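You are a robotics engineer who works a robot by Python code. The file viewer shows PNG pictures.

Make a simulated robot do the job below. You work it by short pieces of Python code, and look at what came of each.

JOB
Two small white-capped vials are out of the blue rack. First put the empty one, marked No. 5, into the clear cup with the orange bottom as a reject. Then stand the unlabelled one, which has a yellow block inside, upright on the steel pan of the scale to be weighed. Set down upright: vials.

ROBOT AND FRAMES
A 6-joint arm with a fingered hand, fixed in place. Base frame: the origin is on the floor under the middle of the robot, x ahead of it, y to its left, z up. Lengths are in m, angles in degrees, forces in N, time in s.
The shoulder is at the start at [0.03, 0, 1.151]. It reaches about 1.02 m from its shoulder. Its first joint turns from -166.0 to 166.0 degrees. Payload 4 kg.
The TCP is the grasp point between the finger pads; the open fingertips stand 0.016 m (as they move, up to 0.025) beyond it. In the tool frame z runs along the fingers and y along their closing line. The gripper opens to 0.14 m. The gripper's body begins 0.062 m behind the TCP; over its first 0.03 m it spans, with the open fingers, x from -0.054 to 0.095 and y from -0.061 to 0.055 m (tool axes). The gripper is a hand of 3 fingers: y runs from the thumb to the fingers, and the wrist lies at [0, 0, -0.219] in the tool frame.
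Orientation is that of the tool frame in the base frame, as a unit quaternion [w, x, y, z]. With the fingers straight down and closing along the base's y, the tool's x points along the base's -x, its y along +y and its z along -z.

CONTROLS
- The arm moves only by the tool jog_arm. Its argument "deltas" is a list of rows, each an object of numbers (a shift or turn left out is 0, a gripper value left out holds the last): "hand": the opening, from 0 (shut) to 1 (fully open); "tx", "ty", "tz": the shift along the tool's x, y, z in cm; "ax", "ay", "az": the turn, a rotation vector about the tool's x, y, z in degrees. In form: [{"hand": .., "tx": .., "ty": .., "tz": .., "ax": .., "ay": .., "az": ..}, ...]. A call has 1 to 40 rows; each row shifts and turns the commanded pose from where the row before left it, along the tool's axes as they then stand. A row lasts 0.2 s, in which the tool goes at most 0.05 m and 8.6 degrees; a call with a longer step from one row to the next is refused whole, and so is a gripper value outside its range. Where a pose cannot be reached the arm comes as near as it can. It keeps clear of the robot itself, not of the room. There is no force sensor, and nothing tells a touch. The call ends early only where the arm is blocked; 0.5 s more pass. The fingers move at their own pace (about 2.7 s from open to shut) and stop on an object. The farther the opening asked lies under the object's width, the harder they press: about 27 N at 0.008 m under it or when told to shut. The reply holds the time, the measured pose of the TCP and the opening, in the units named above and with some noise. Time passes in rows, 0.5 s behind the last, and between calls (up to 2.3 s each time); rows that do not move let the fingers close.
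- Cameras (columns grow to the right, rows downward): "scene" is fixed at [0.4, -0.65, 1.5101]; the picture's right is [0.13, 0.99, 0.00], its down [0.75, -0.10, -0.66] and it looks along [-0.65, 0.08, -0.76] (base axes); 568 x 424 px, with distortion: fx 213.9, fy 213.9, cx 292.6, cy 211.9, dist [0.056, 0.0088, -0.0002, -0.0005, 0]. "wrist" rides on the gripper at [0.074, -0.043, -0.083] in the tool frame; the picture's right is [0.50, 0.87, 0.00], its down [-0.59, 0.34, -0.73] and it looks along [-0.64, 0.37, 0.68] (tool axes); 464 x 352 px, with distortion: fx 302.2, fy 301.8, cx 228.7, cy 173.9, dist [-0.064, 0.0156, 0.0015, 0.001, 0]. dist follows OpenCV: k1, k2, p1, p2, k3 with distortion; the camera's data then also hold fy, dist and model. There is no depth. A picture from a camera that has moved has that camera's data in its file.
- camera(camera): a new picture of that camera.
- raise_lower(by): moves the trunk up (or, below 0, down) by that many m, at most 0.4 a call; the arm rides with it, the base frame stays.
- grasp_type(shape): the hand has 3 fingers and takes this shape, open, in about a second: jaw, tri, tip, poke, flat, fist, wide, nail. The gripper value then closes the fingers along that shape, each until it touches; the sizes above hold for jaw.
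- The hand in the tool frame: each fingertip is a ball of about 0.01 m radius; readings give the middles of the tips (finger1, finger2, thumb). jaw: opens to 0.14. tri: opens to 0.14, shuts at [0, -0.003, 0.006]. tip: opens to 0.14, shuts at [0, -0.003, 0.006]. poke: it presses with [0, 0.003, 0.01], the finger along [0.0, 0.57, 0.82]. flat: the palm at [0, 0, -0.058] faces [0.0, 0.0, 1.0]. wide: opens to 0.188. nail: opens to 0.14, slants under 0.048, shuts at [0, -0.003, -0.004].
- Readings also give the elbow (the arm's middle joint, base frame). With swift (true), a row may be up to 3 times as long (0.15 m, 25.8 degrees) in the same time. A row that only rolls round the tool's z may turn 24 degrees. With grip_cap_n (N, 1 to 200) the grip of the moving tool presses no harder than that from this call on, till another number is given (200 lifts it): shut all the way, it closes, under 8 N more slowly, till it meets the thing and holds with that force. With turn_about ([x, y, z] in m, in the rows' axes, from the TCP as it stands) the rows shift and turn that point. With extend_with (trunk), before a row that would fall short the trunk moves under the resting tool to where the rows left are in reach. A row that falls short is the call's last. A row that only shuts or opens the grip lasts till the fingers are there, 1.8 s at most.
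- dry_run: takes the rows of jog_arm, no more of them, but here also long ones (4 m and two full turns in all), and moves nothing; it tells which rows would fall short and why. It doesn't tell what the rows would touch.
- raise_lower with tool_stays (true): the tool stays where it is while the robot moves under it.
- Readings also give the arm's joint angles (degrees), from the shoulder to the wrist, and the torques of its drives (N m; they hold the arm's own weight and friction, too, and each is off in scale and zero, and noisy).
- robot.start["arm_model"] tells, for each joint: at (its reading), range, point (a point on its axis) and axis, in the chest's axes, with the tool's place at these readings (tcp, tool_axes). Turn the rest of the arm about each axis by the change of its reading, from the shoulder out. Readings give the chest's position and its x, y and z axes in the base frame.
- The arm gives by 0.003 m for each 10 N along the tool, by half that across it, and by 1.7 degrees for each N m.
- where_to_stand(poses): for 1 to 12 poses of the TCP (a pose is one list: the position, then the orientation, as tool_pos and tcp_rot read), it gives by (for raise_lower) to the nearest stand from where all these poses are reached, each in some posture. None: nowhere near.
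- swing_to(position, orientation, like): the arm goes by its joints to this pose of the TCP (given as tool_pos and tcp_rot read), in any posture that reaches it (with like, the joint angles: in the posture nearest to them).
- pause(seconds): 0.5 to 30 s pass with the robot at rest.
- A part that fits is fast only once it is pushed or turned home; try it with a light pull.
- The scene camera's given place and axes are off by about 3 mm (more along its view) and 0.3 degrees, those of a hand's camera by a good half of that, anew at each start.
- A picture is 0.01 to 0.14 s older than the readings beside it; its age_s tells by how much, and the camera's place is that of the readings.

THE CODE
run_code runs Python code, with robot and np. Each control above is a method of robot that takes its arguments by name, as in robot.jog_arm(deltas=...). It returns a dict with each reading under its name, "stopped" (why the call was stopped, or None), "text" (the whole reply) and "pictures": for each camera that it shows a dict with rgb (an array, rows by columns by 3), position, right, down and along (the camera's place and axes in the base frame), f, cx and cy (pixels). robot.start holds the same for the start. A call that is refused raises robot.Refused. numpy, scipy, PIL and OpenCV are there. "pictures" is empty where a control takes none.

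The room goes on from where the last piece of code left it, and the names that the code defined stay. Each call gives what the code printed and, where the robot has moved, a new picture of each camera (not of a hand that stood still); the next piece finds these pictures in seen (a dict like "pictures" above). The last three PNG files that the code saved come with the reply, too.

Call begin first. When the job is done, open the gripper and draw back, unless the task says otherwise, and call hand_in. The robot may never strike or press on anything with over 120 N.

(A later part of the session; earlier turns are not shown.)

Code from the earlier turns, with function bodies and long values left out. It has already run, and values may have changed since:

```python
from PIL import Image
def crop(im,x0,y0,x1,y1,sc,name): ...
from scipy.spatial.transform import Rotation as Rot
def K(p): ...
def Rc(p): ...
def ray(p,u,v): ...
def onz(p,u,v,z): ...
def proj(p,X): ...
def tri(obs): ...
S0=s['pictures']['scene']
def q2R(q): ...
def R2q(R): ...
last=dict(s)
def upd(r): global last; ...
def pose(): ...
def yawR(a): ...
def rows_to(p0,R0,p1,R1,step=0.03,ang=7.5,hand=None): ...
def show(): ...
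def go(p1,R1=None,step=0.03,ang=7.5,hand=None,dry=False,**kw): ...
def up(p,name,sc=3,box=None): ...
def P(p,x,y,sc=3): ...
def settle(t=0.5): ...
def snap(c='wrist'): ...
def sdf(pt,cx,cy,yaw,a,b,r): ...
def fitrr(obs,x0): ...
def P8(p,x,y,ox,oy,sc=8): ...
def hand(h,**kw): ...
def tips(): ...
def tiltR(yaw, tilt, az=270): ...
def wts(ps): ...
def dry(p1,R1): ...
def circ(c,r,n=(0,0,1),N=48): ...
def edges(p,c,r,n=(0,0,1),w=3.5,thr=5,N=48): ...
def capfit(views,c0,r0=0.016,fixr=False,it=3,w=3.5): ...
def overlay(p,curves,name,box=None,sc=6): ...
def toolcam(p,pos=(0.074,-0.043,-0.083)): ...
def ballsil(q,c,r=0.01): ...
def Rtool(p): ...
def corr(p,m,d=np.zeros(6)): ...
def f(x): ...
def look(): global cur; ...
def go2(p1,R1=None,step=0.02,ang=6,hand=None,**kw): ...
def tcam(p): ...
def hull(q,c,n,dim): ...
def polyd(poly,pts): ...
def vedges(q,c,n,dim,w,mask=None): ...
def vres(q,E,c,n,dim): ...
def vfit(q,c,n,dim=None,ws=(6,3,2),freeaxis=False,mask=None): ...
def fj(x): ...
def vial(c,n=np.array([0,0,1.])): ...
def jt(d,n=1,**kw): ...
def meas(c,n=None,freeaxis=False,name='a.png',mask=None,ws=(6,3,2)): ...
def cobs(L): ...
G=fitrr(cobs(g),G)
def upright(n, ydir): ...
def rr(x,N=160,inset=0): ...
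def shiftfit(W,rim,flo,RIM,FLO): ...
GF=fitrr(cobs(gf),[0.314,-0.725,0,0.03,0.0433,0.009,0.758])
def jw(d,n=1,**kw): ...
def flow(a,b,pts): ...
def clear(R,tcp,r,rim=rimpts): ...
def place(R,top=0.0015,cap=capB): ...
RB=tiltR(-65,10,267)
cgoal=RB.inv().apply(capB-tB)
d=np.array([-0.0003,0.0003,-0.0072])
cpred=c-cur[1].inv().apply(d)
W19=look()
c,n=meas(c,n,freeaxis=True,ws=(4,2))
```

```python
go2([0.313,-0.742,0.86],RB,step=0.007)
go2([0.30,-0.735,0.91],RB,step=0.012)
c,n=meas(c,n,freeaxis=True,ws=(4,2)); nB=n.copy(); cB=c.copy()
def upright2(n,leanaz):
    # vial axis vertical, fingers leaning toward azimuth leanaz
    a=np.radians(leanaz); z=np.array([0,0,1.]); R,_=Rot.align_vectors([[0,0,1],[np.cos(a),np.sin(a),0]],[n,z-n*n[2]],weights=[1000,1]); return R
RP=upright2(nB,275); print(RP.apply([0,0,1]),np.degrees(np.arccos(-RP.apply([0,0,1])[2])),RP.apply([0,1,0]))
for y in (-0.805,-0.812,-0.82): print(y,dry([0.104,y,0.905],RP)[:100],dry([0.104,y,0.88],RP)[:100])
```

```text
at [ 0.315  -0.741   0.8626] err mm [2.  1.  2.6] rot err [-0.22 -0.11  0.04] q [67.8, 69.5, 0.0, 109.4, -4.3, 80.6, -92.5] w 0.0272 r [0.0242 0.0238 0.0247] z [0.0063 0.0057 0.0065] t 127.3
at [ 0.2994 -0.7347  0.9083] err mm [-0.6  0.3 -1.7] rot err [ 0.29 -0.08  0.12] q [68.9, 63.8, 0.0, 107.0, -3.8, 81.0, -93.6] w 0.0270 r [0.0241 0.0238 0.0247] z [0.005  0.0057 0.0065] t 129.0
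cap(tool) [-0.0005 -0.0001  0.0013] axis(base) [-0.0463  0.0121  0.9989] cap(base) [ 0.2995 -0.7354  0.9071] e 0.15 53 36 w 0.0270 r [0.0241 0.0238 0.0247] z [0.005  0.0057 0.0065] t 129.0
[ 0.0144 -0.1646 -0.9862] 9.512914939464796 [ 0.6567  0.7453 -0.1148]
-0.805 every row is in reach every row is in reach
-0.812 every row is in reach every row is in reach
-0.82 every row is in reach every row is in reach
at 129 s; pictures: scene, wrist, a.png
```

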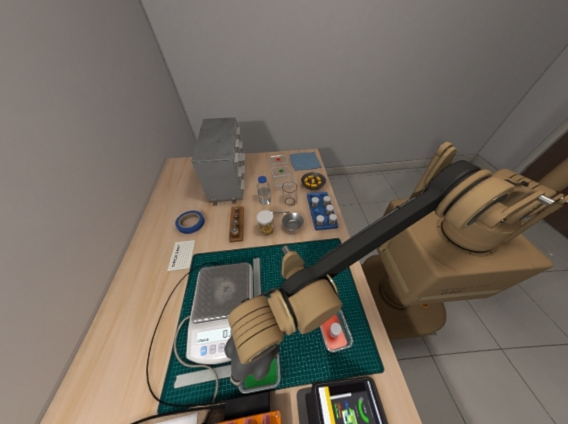

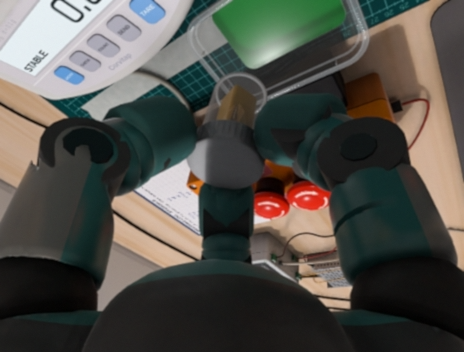

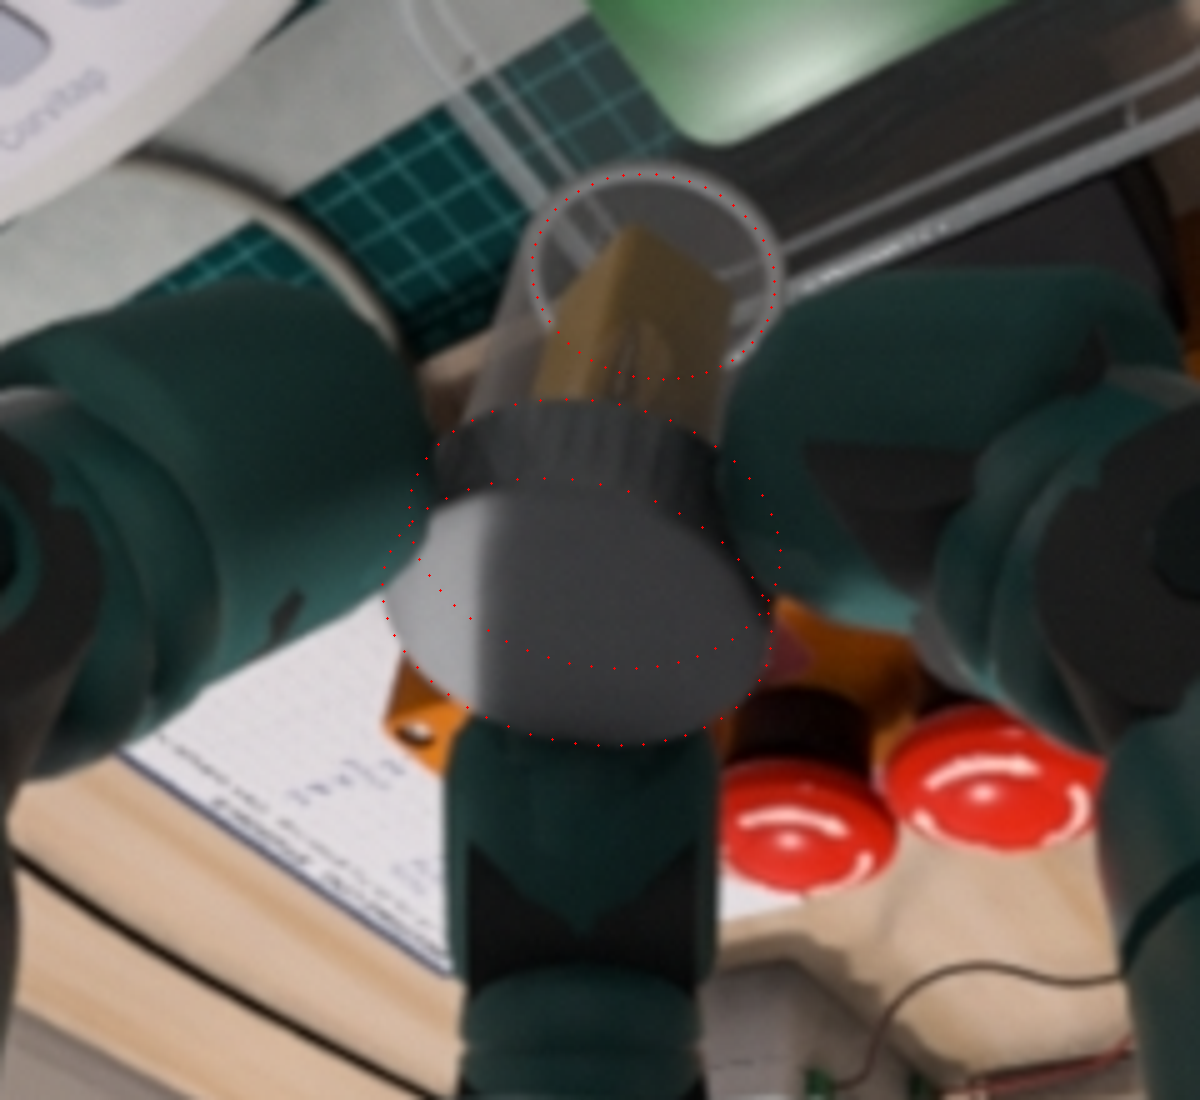

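```python
go2([0.20,-0.765,0.915],RP,step=0.015,ang=3)
go2([0.104,-0.80,0.91],RP,step=0.015)
c,n=meas(c,n,freeaxis=True,ws=(4,2)); RP=upright2(n,275); print(np.degrees(np.arccos(-RP.apply([0,0,1])[2])),dry([0.104,-0.817,0.883],RP)[:100])
go2([0.104,-0.817,0.893],RP,step=0.005,ang=2); settle()
c,n=meas(c,n,freeaxis=True,ws=(4,2)); show()
up(snap('scene'),'b.png',8,(180,240,290,370))
```

```text
at [ 0.1988 -0.7624  0.9154] err mm [-1.2  2.6  0.4] rot err [-0.13  0.24 -0.21] q [77.2, 62.8, 0.0, 106.8, -1.5, 80.5, -125.8] w 0.0273 r [0.0241 0.0235 0.0247] z [0.005  0.0054 0.0065] t 131.3
at [ 0.1057 -0.8013  0.909 ] err mm [ 1.7 -1.3 -1. ] rot err [-0.04  0.24 -0.28] q [84.6, 69.0, 0.0, 101.3, -0.3, 80.4, -133.3] w 0.0274 r [0.0241 0.0235 0.0247] z [0.005  0.0054 0.0065] t 133.4
cap(tool) [-0.     -0.0006  0.0002] axis(base) [ 0.0423 -0.0073  0.9991] cap(base) [ 0.1053 -0.8018  0.9089] e 0.48 51 28 w 0.0274 r [0.0241 0.0235 0.0247] z [0.005  0.0054 0.0065] t 133.4
10.366195454619575 every row is in reach
at [ 0.1024 -0.8171  0.8922] err mm [-1.6 -0.1 -0.8] rot err [ 0.03 -0.32  0.26] q [85.1, 74.1, 0.0, 99.0, 0.5, 79.7, -122.3] w 0.0277 r [0.0243 0.0235 0.0223] z [0.0057 0.0054 0.0049] t 135.4
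cap(tool) [ 0.0002 -0.0001  0.0001] axis(base) [0.0034 0.0048 1.    ] cap(base) [ 0.1022 -0.817   0.8921] e 0.34 51 26 w 0.0280 r [0.0243 0.0235 0.0243] z [0.0055 0.0054 0.0057] t 135.9
pos [ 0.1011 -0.818   0.8936] zaxis [ 0.0238 -0.1764 -0.984 ] yaxis [ 0.7967  0.5979 -0.0879] w 0.028 q [85.1, 74.1, 0.0, 99.0, 0.5, 79.7, -122.3] t 135.9
at 136 s; pictures: scene, wrist, a.png, b.png
```

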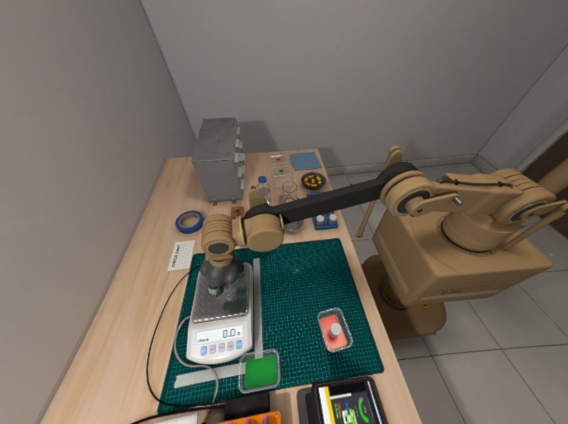

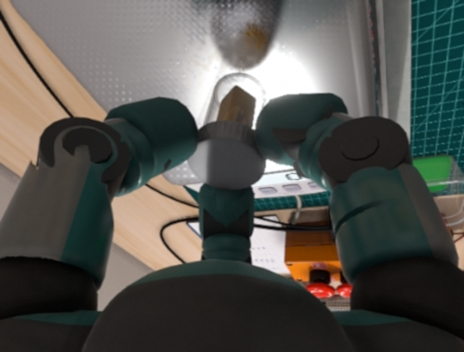

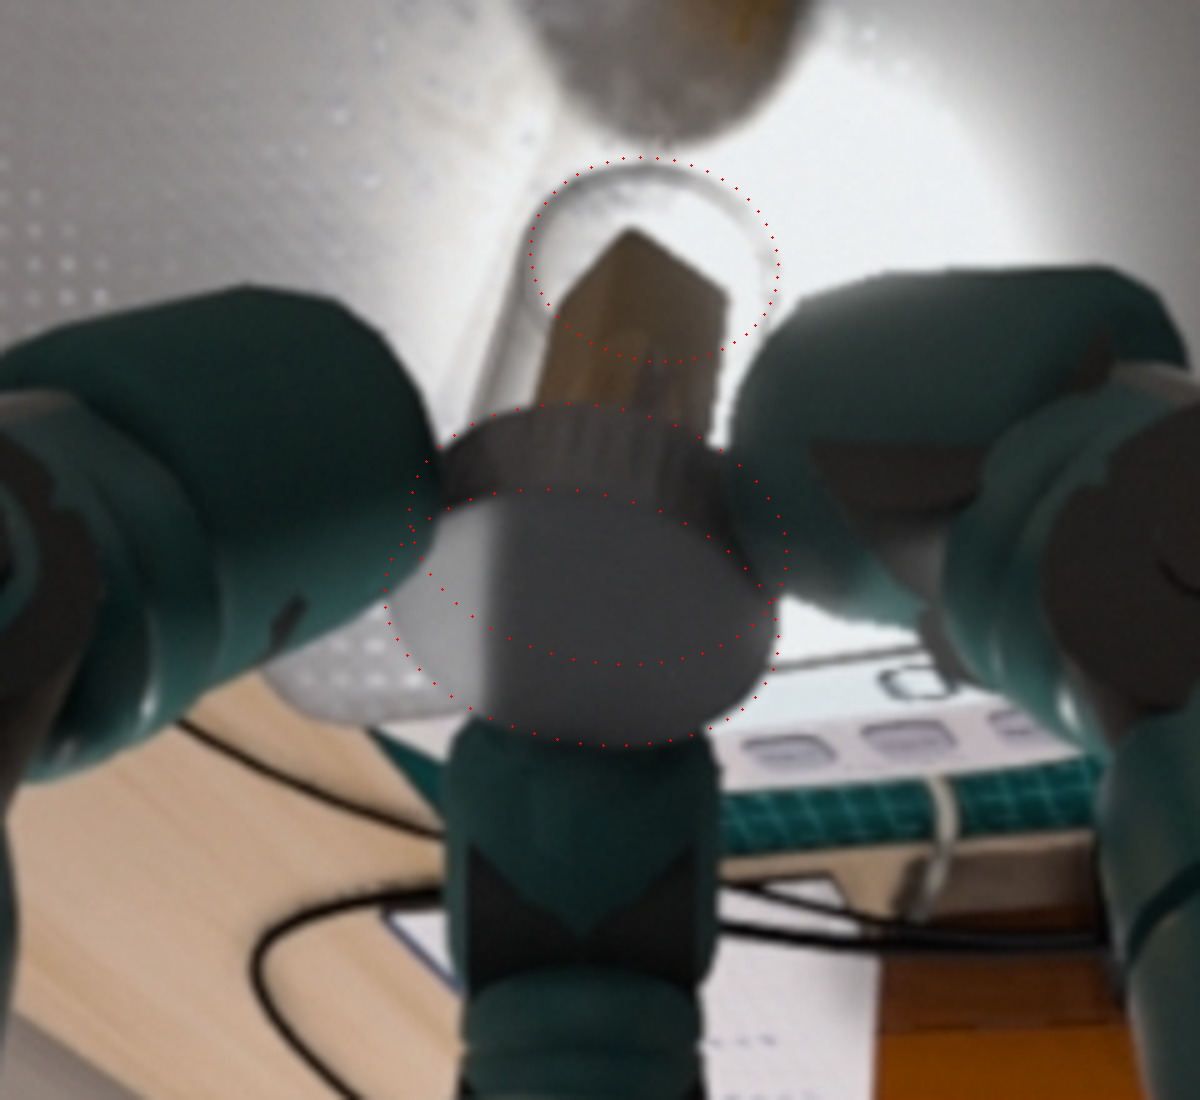

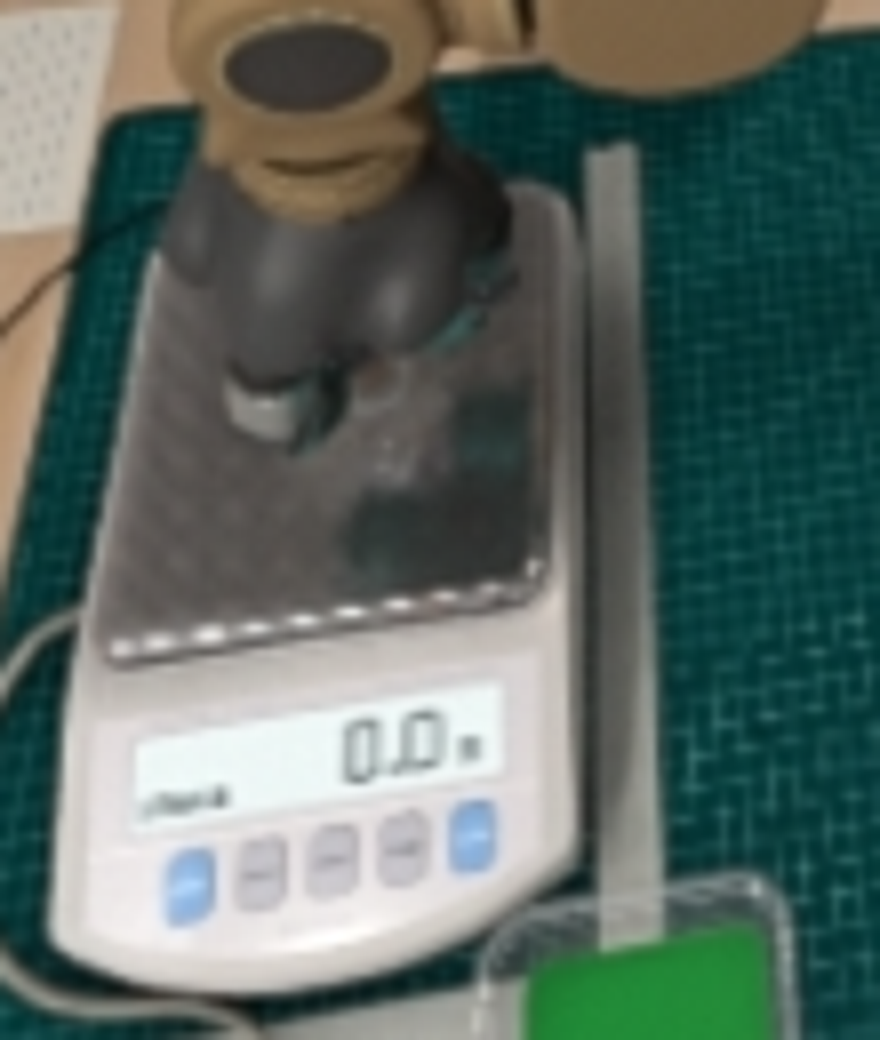

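```python
RP=upright2(nB,275)
go2([0.103,-0.817,0.887],RP,step=0.002,ang=2); settle()
def disp():
    im=snap('scene')['rgb'][322:346,194:246].astype(float); return im
d0=disp(); tiles=[d0]
for i in range(9):
    look(); jw([0,0,-0.0008]); settle(); d1=disp(); tiles.append(d1)
    df=np.abs(d1/d1.mean()-d0/d0.mean()).mean(2); look()
    print(i,cur[0],last['tool_pos'],'diff',df.max().round(2),(df>0.2).sum())
    if (df>0.2).sum()>4: break
Image.fromarray(np.vstack(tiles).astype(np.uint8)).resize((52*6,24*6*len(tiles)),Image.BICUBIC).save('b.png')
W20=look(); overlay(tcam(W20),vial(cB,nB),'a.png',(110,40,350,260),5)
```

```text
at [ 0.1031 -0.8191  0.8877] err mm [ 0.1 -2.1  0.7] rot err [-0.17  0.2  -0.1 ] q [84.9, 75.6, 0.0, 98.1, -0.1, 80.4, -133.7] w 0.0275 r [0.0243 0.0235 0.0237] z [0.0055 0.0054 0.0061] t 137.8
0 [ 0.1031 -0.8191  0.8878] [0.1025, -0.8177, 0.8893] diff 0.02 0
1 [ 0.1023 -0.8178  0.8856] [0.1026, -0.8198, 0.8884] diff 0.01 0
2 [ 0.1024 -0.819   0.8864] [0.1015, -0.8188, 0.8864] diff 0.01 0
3 [ 0.103  -0.818   0.8846] [0.1031, -0.8199, 0.8869] diff 0.02 0
4 [ 0.1014 -0.8176  0.884 ] [0.1018, -0.8188, 0.8846] diff 0.01 0
5 [ 0.1019 -0.8188  0.8845] [0.1023, -0.82, 0.8854] diff 0.02 0
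6 [ 0.1019 -0.8191  0.884 ] [0.1024, -0.8203, 0.8848] diff 0.02 0
7 [ 0.1019 -0.8175  0.8816] [0.1022, -0.8185, 0.8818] diff 0.46 75
at 150 s; pictures: scene, wrist, b.png, a.png
```

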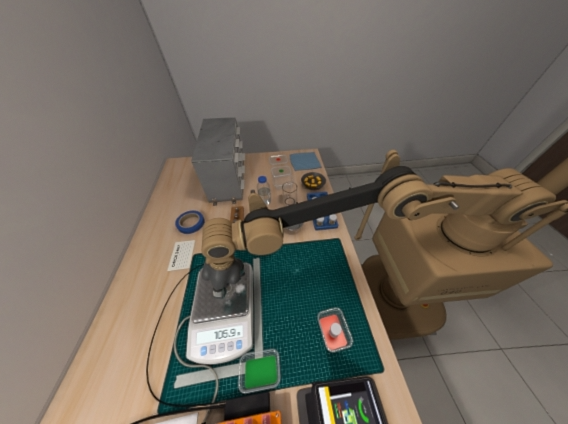

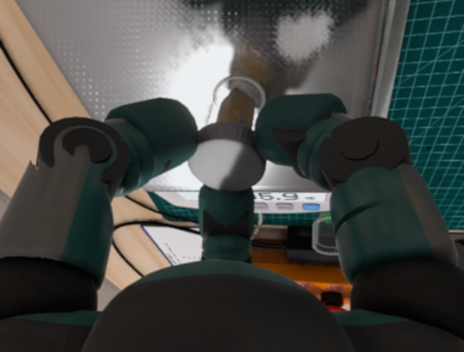

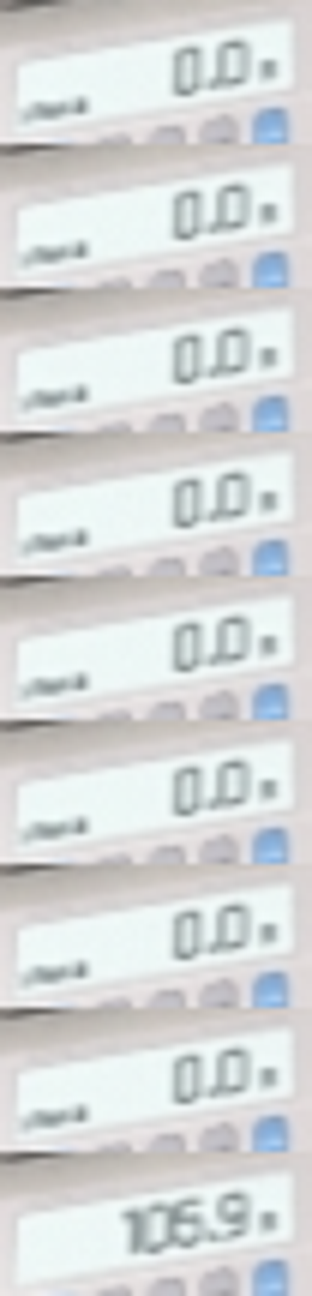

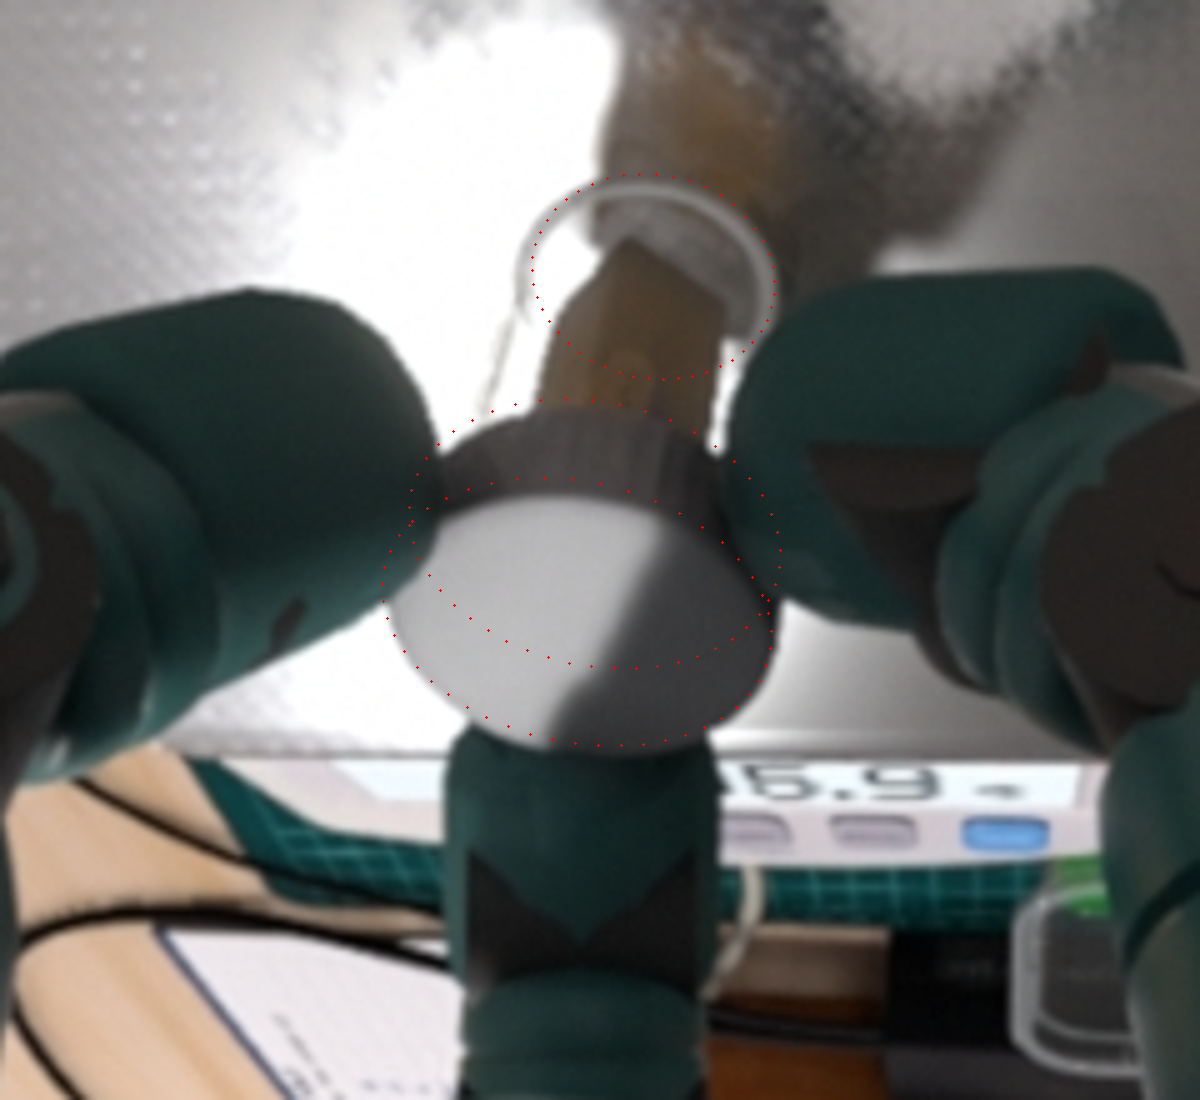

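```python
hand(0.29); settle(); print(tips())
hand(0.5); settle(1.0); print(tips())
W21=look(); up(W21,'a.png',3); up(snap('scene'),'b.png',8,(180,240,290,370))
```

```text
w 0.0401 r [0.0299 0.0301 0.0291] z [0.006  0.0052 0.0048] t 151.3
w 0.0699 r [0.0452 0.0453 0.0454] z [0.0056 0.0049 0.0049] t 153.3
at 153 s; pictures: scene, wrist, a.png, b.png
```

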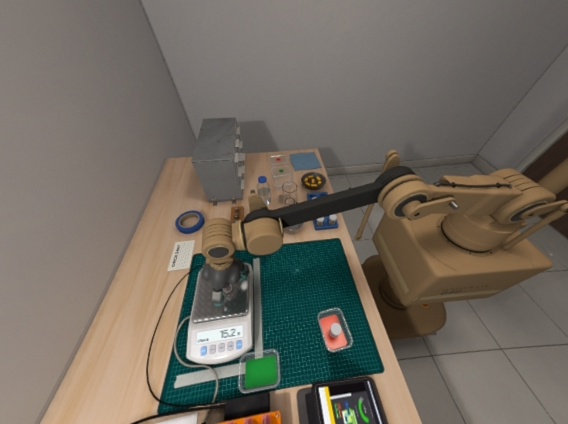

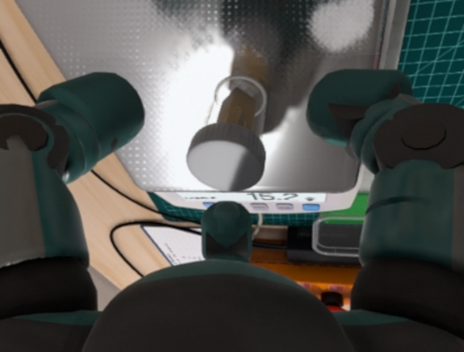

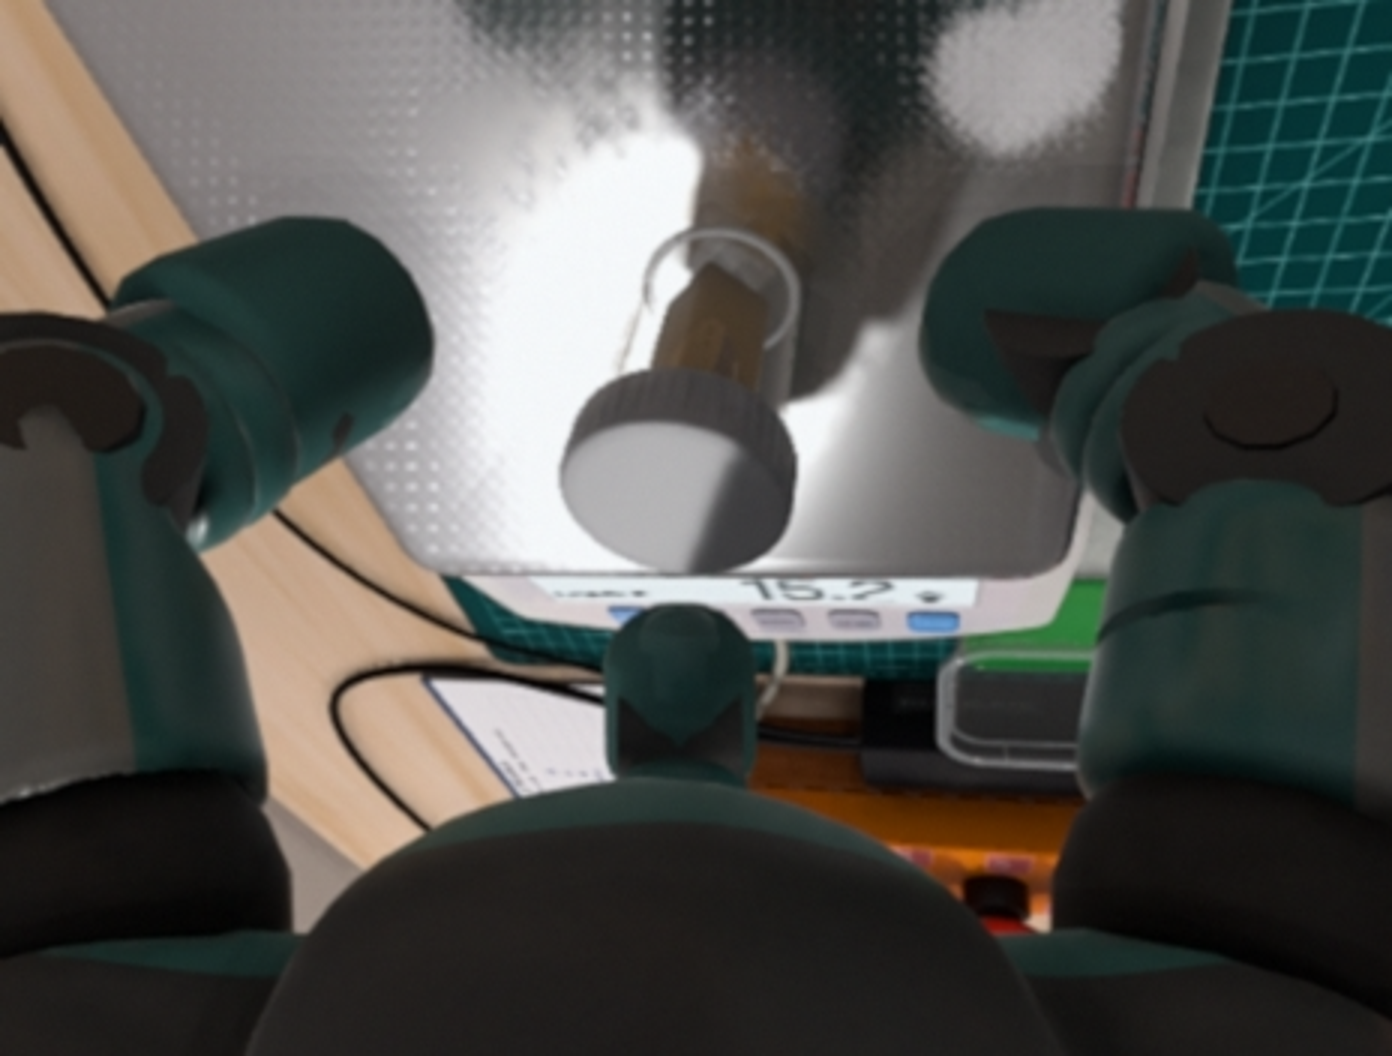

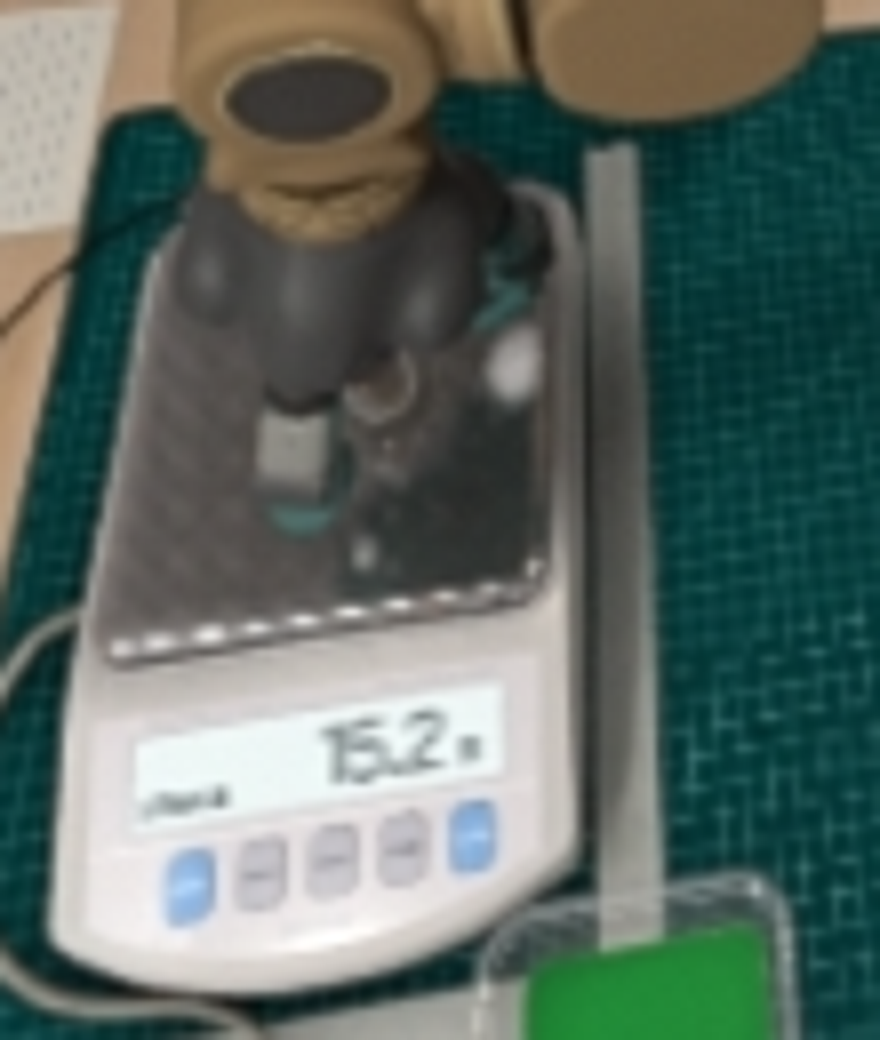

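```python
jt([0,0,-0.045],6)
go2([0.12,-0.72,0.98],RP,step=0.02)
go2([0.22,-0.42,1.02],yawR(-120),step=0.03,hand=1.0); settle(2.0)
W22=look(); S9=snap('scene')
a=np.hstack([S0['rgb'][100:424,140:420],S9['rgb'][100:424,140:420]])
Image.fromarray(a).resize((a.shape[1]*3,a.shape[0]*3),Image.LANCZOS).save('a.png')
Image.fromarray(W22['rgb'][::-1,::-1].copy()).crop((60,80,400,352)).resize((1360,1088),Image.BICUBIC).save('b.png')
```

```text
at [ 0.1196 -0.7198  0.9816] err mm [-0.4  0.2  1.6] rot err [0.15 0.16 0.34] q [82.9, 48.2, 0.0, 108.5, -0.3, 80.6, -132.1] w 0.0700 r [0.0452 0.0453 0.0454] z [0.0056 0.0049 0.0049] t 156.3
at [ 0.2216 -0.4208  1.0203] err mm [ 1.6 -0.8  0.3] rot err [ 0.   -0.34 -0.07] q [65.6, 12.1, 0.0, 122.0, 0.4, 89.7, -35.4] w 0.1399 r [0.0802 0.0802 0.0799] z [0.0059 0.006  0.0062] t 159.7
at 162 s; pictures: scene, wrist, a.png, b.png
```

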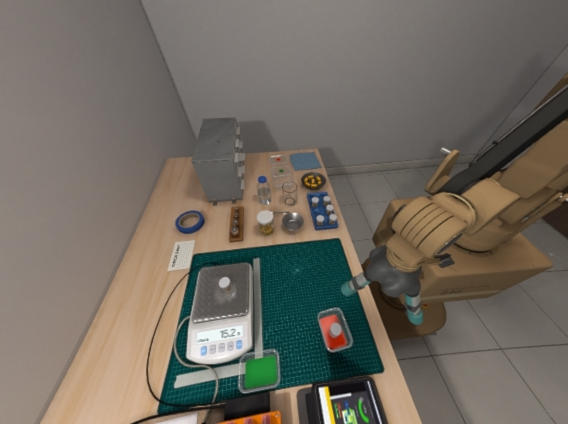

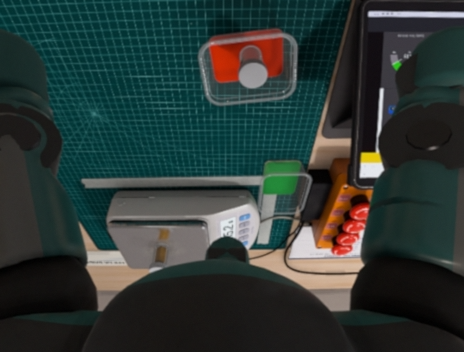

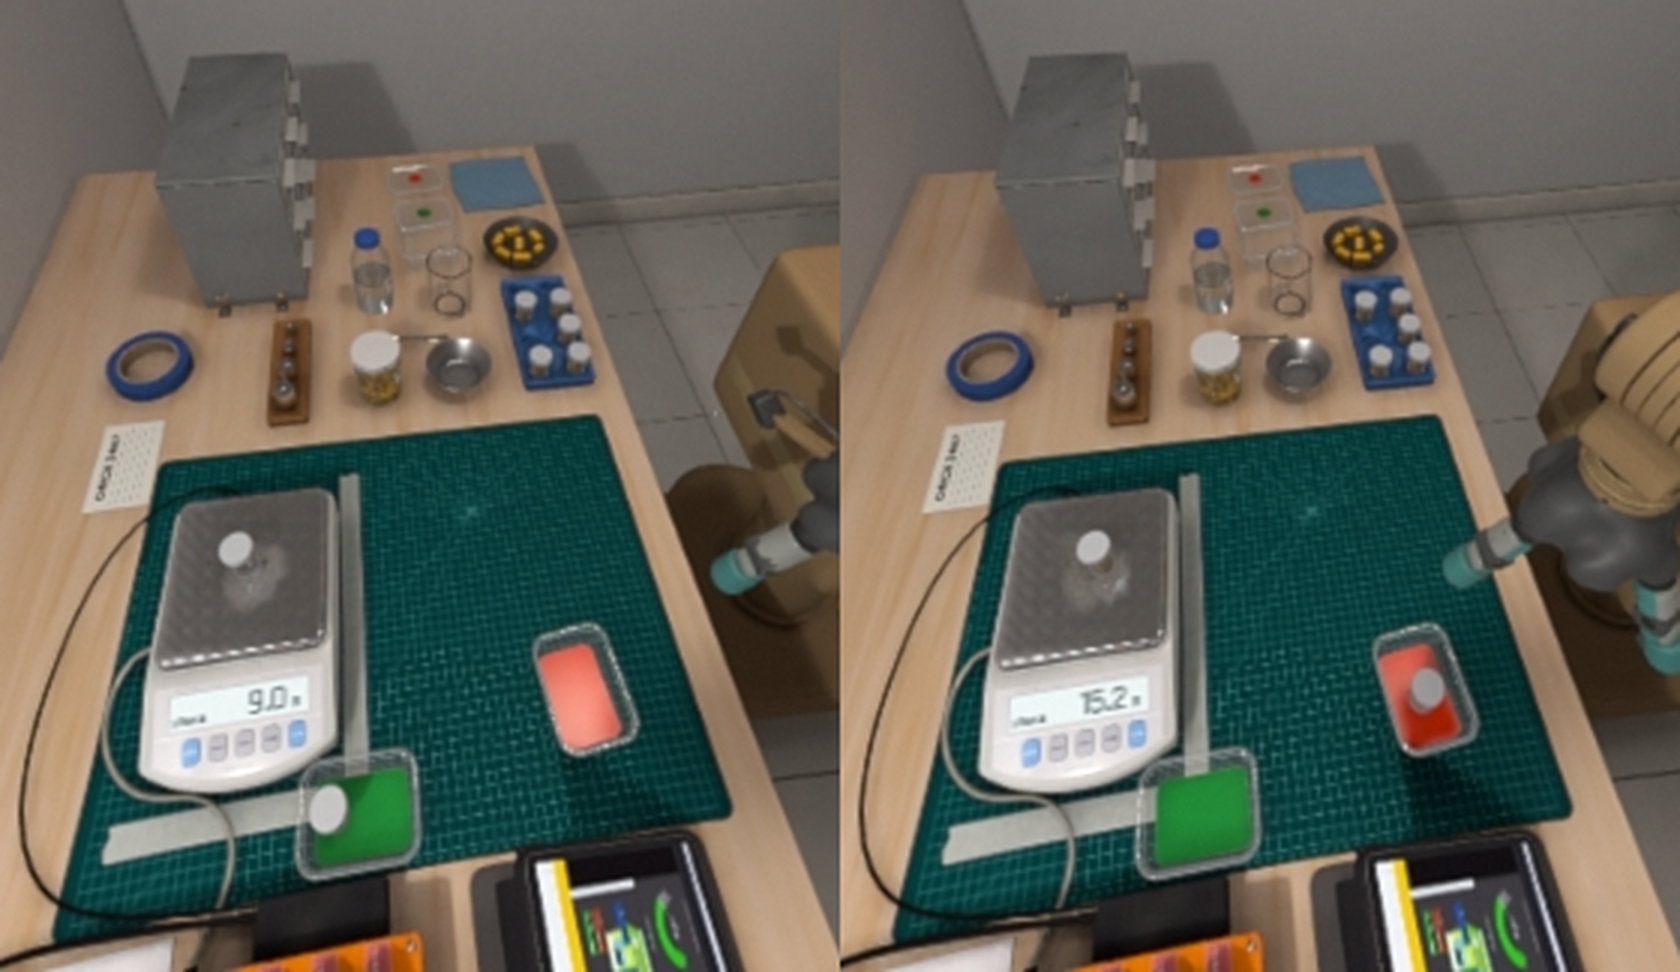

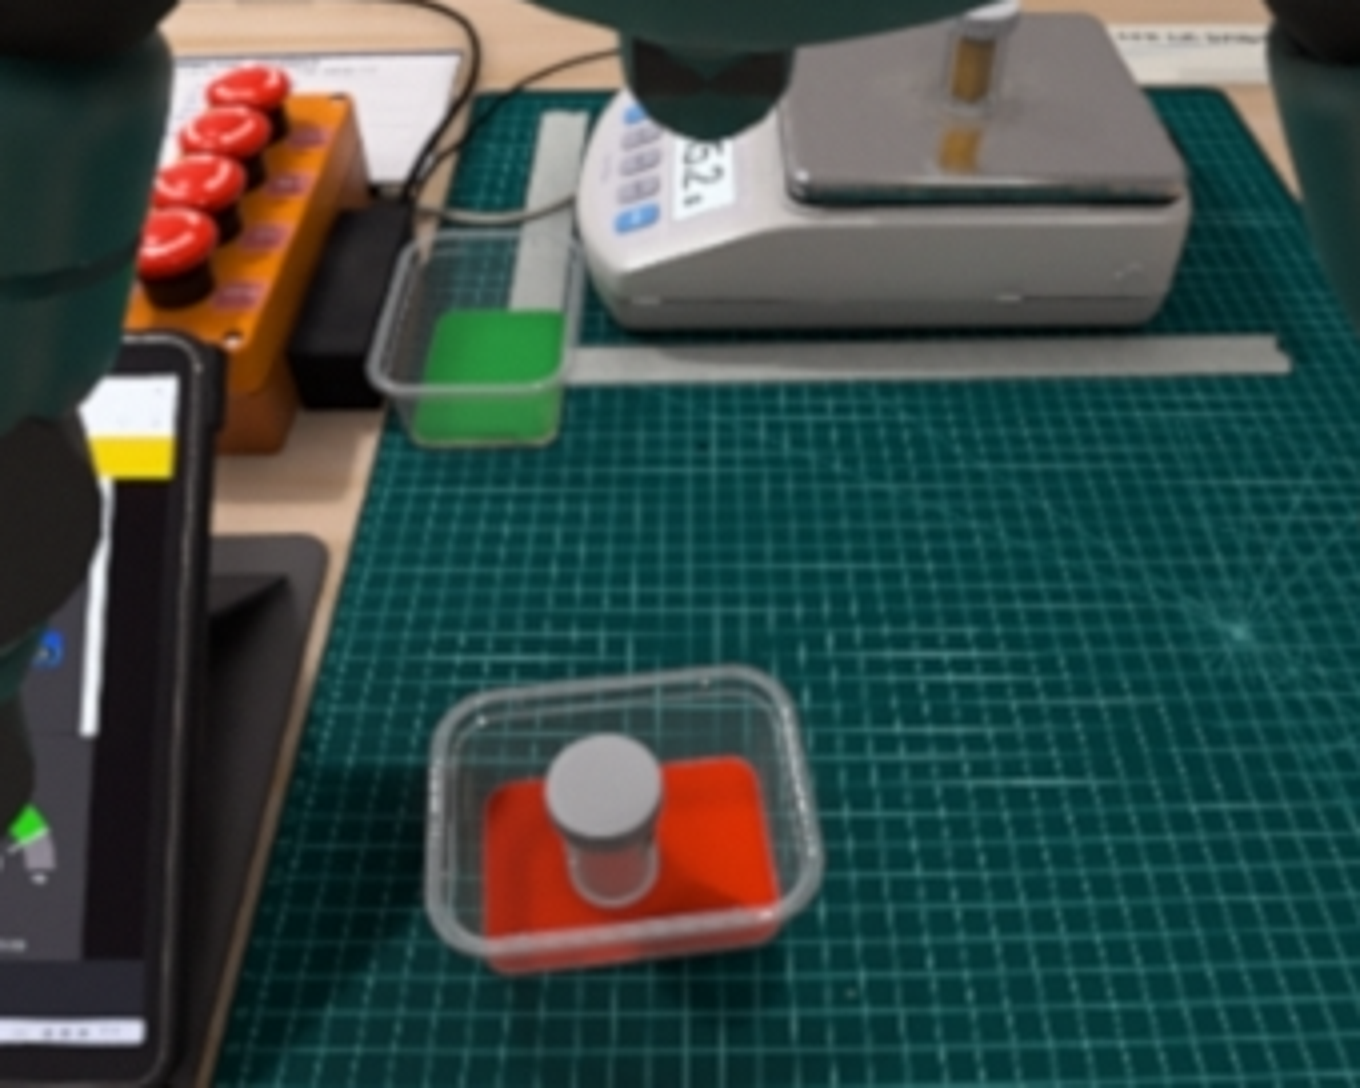

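Request:
hand_in()

```text
Handed in.
```

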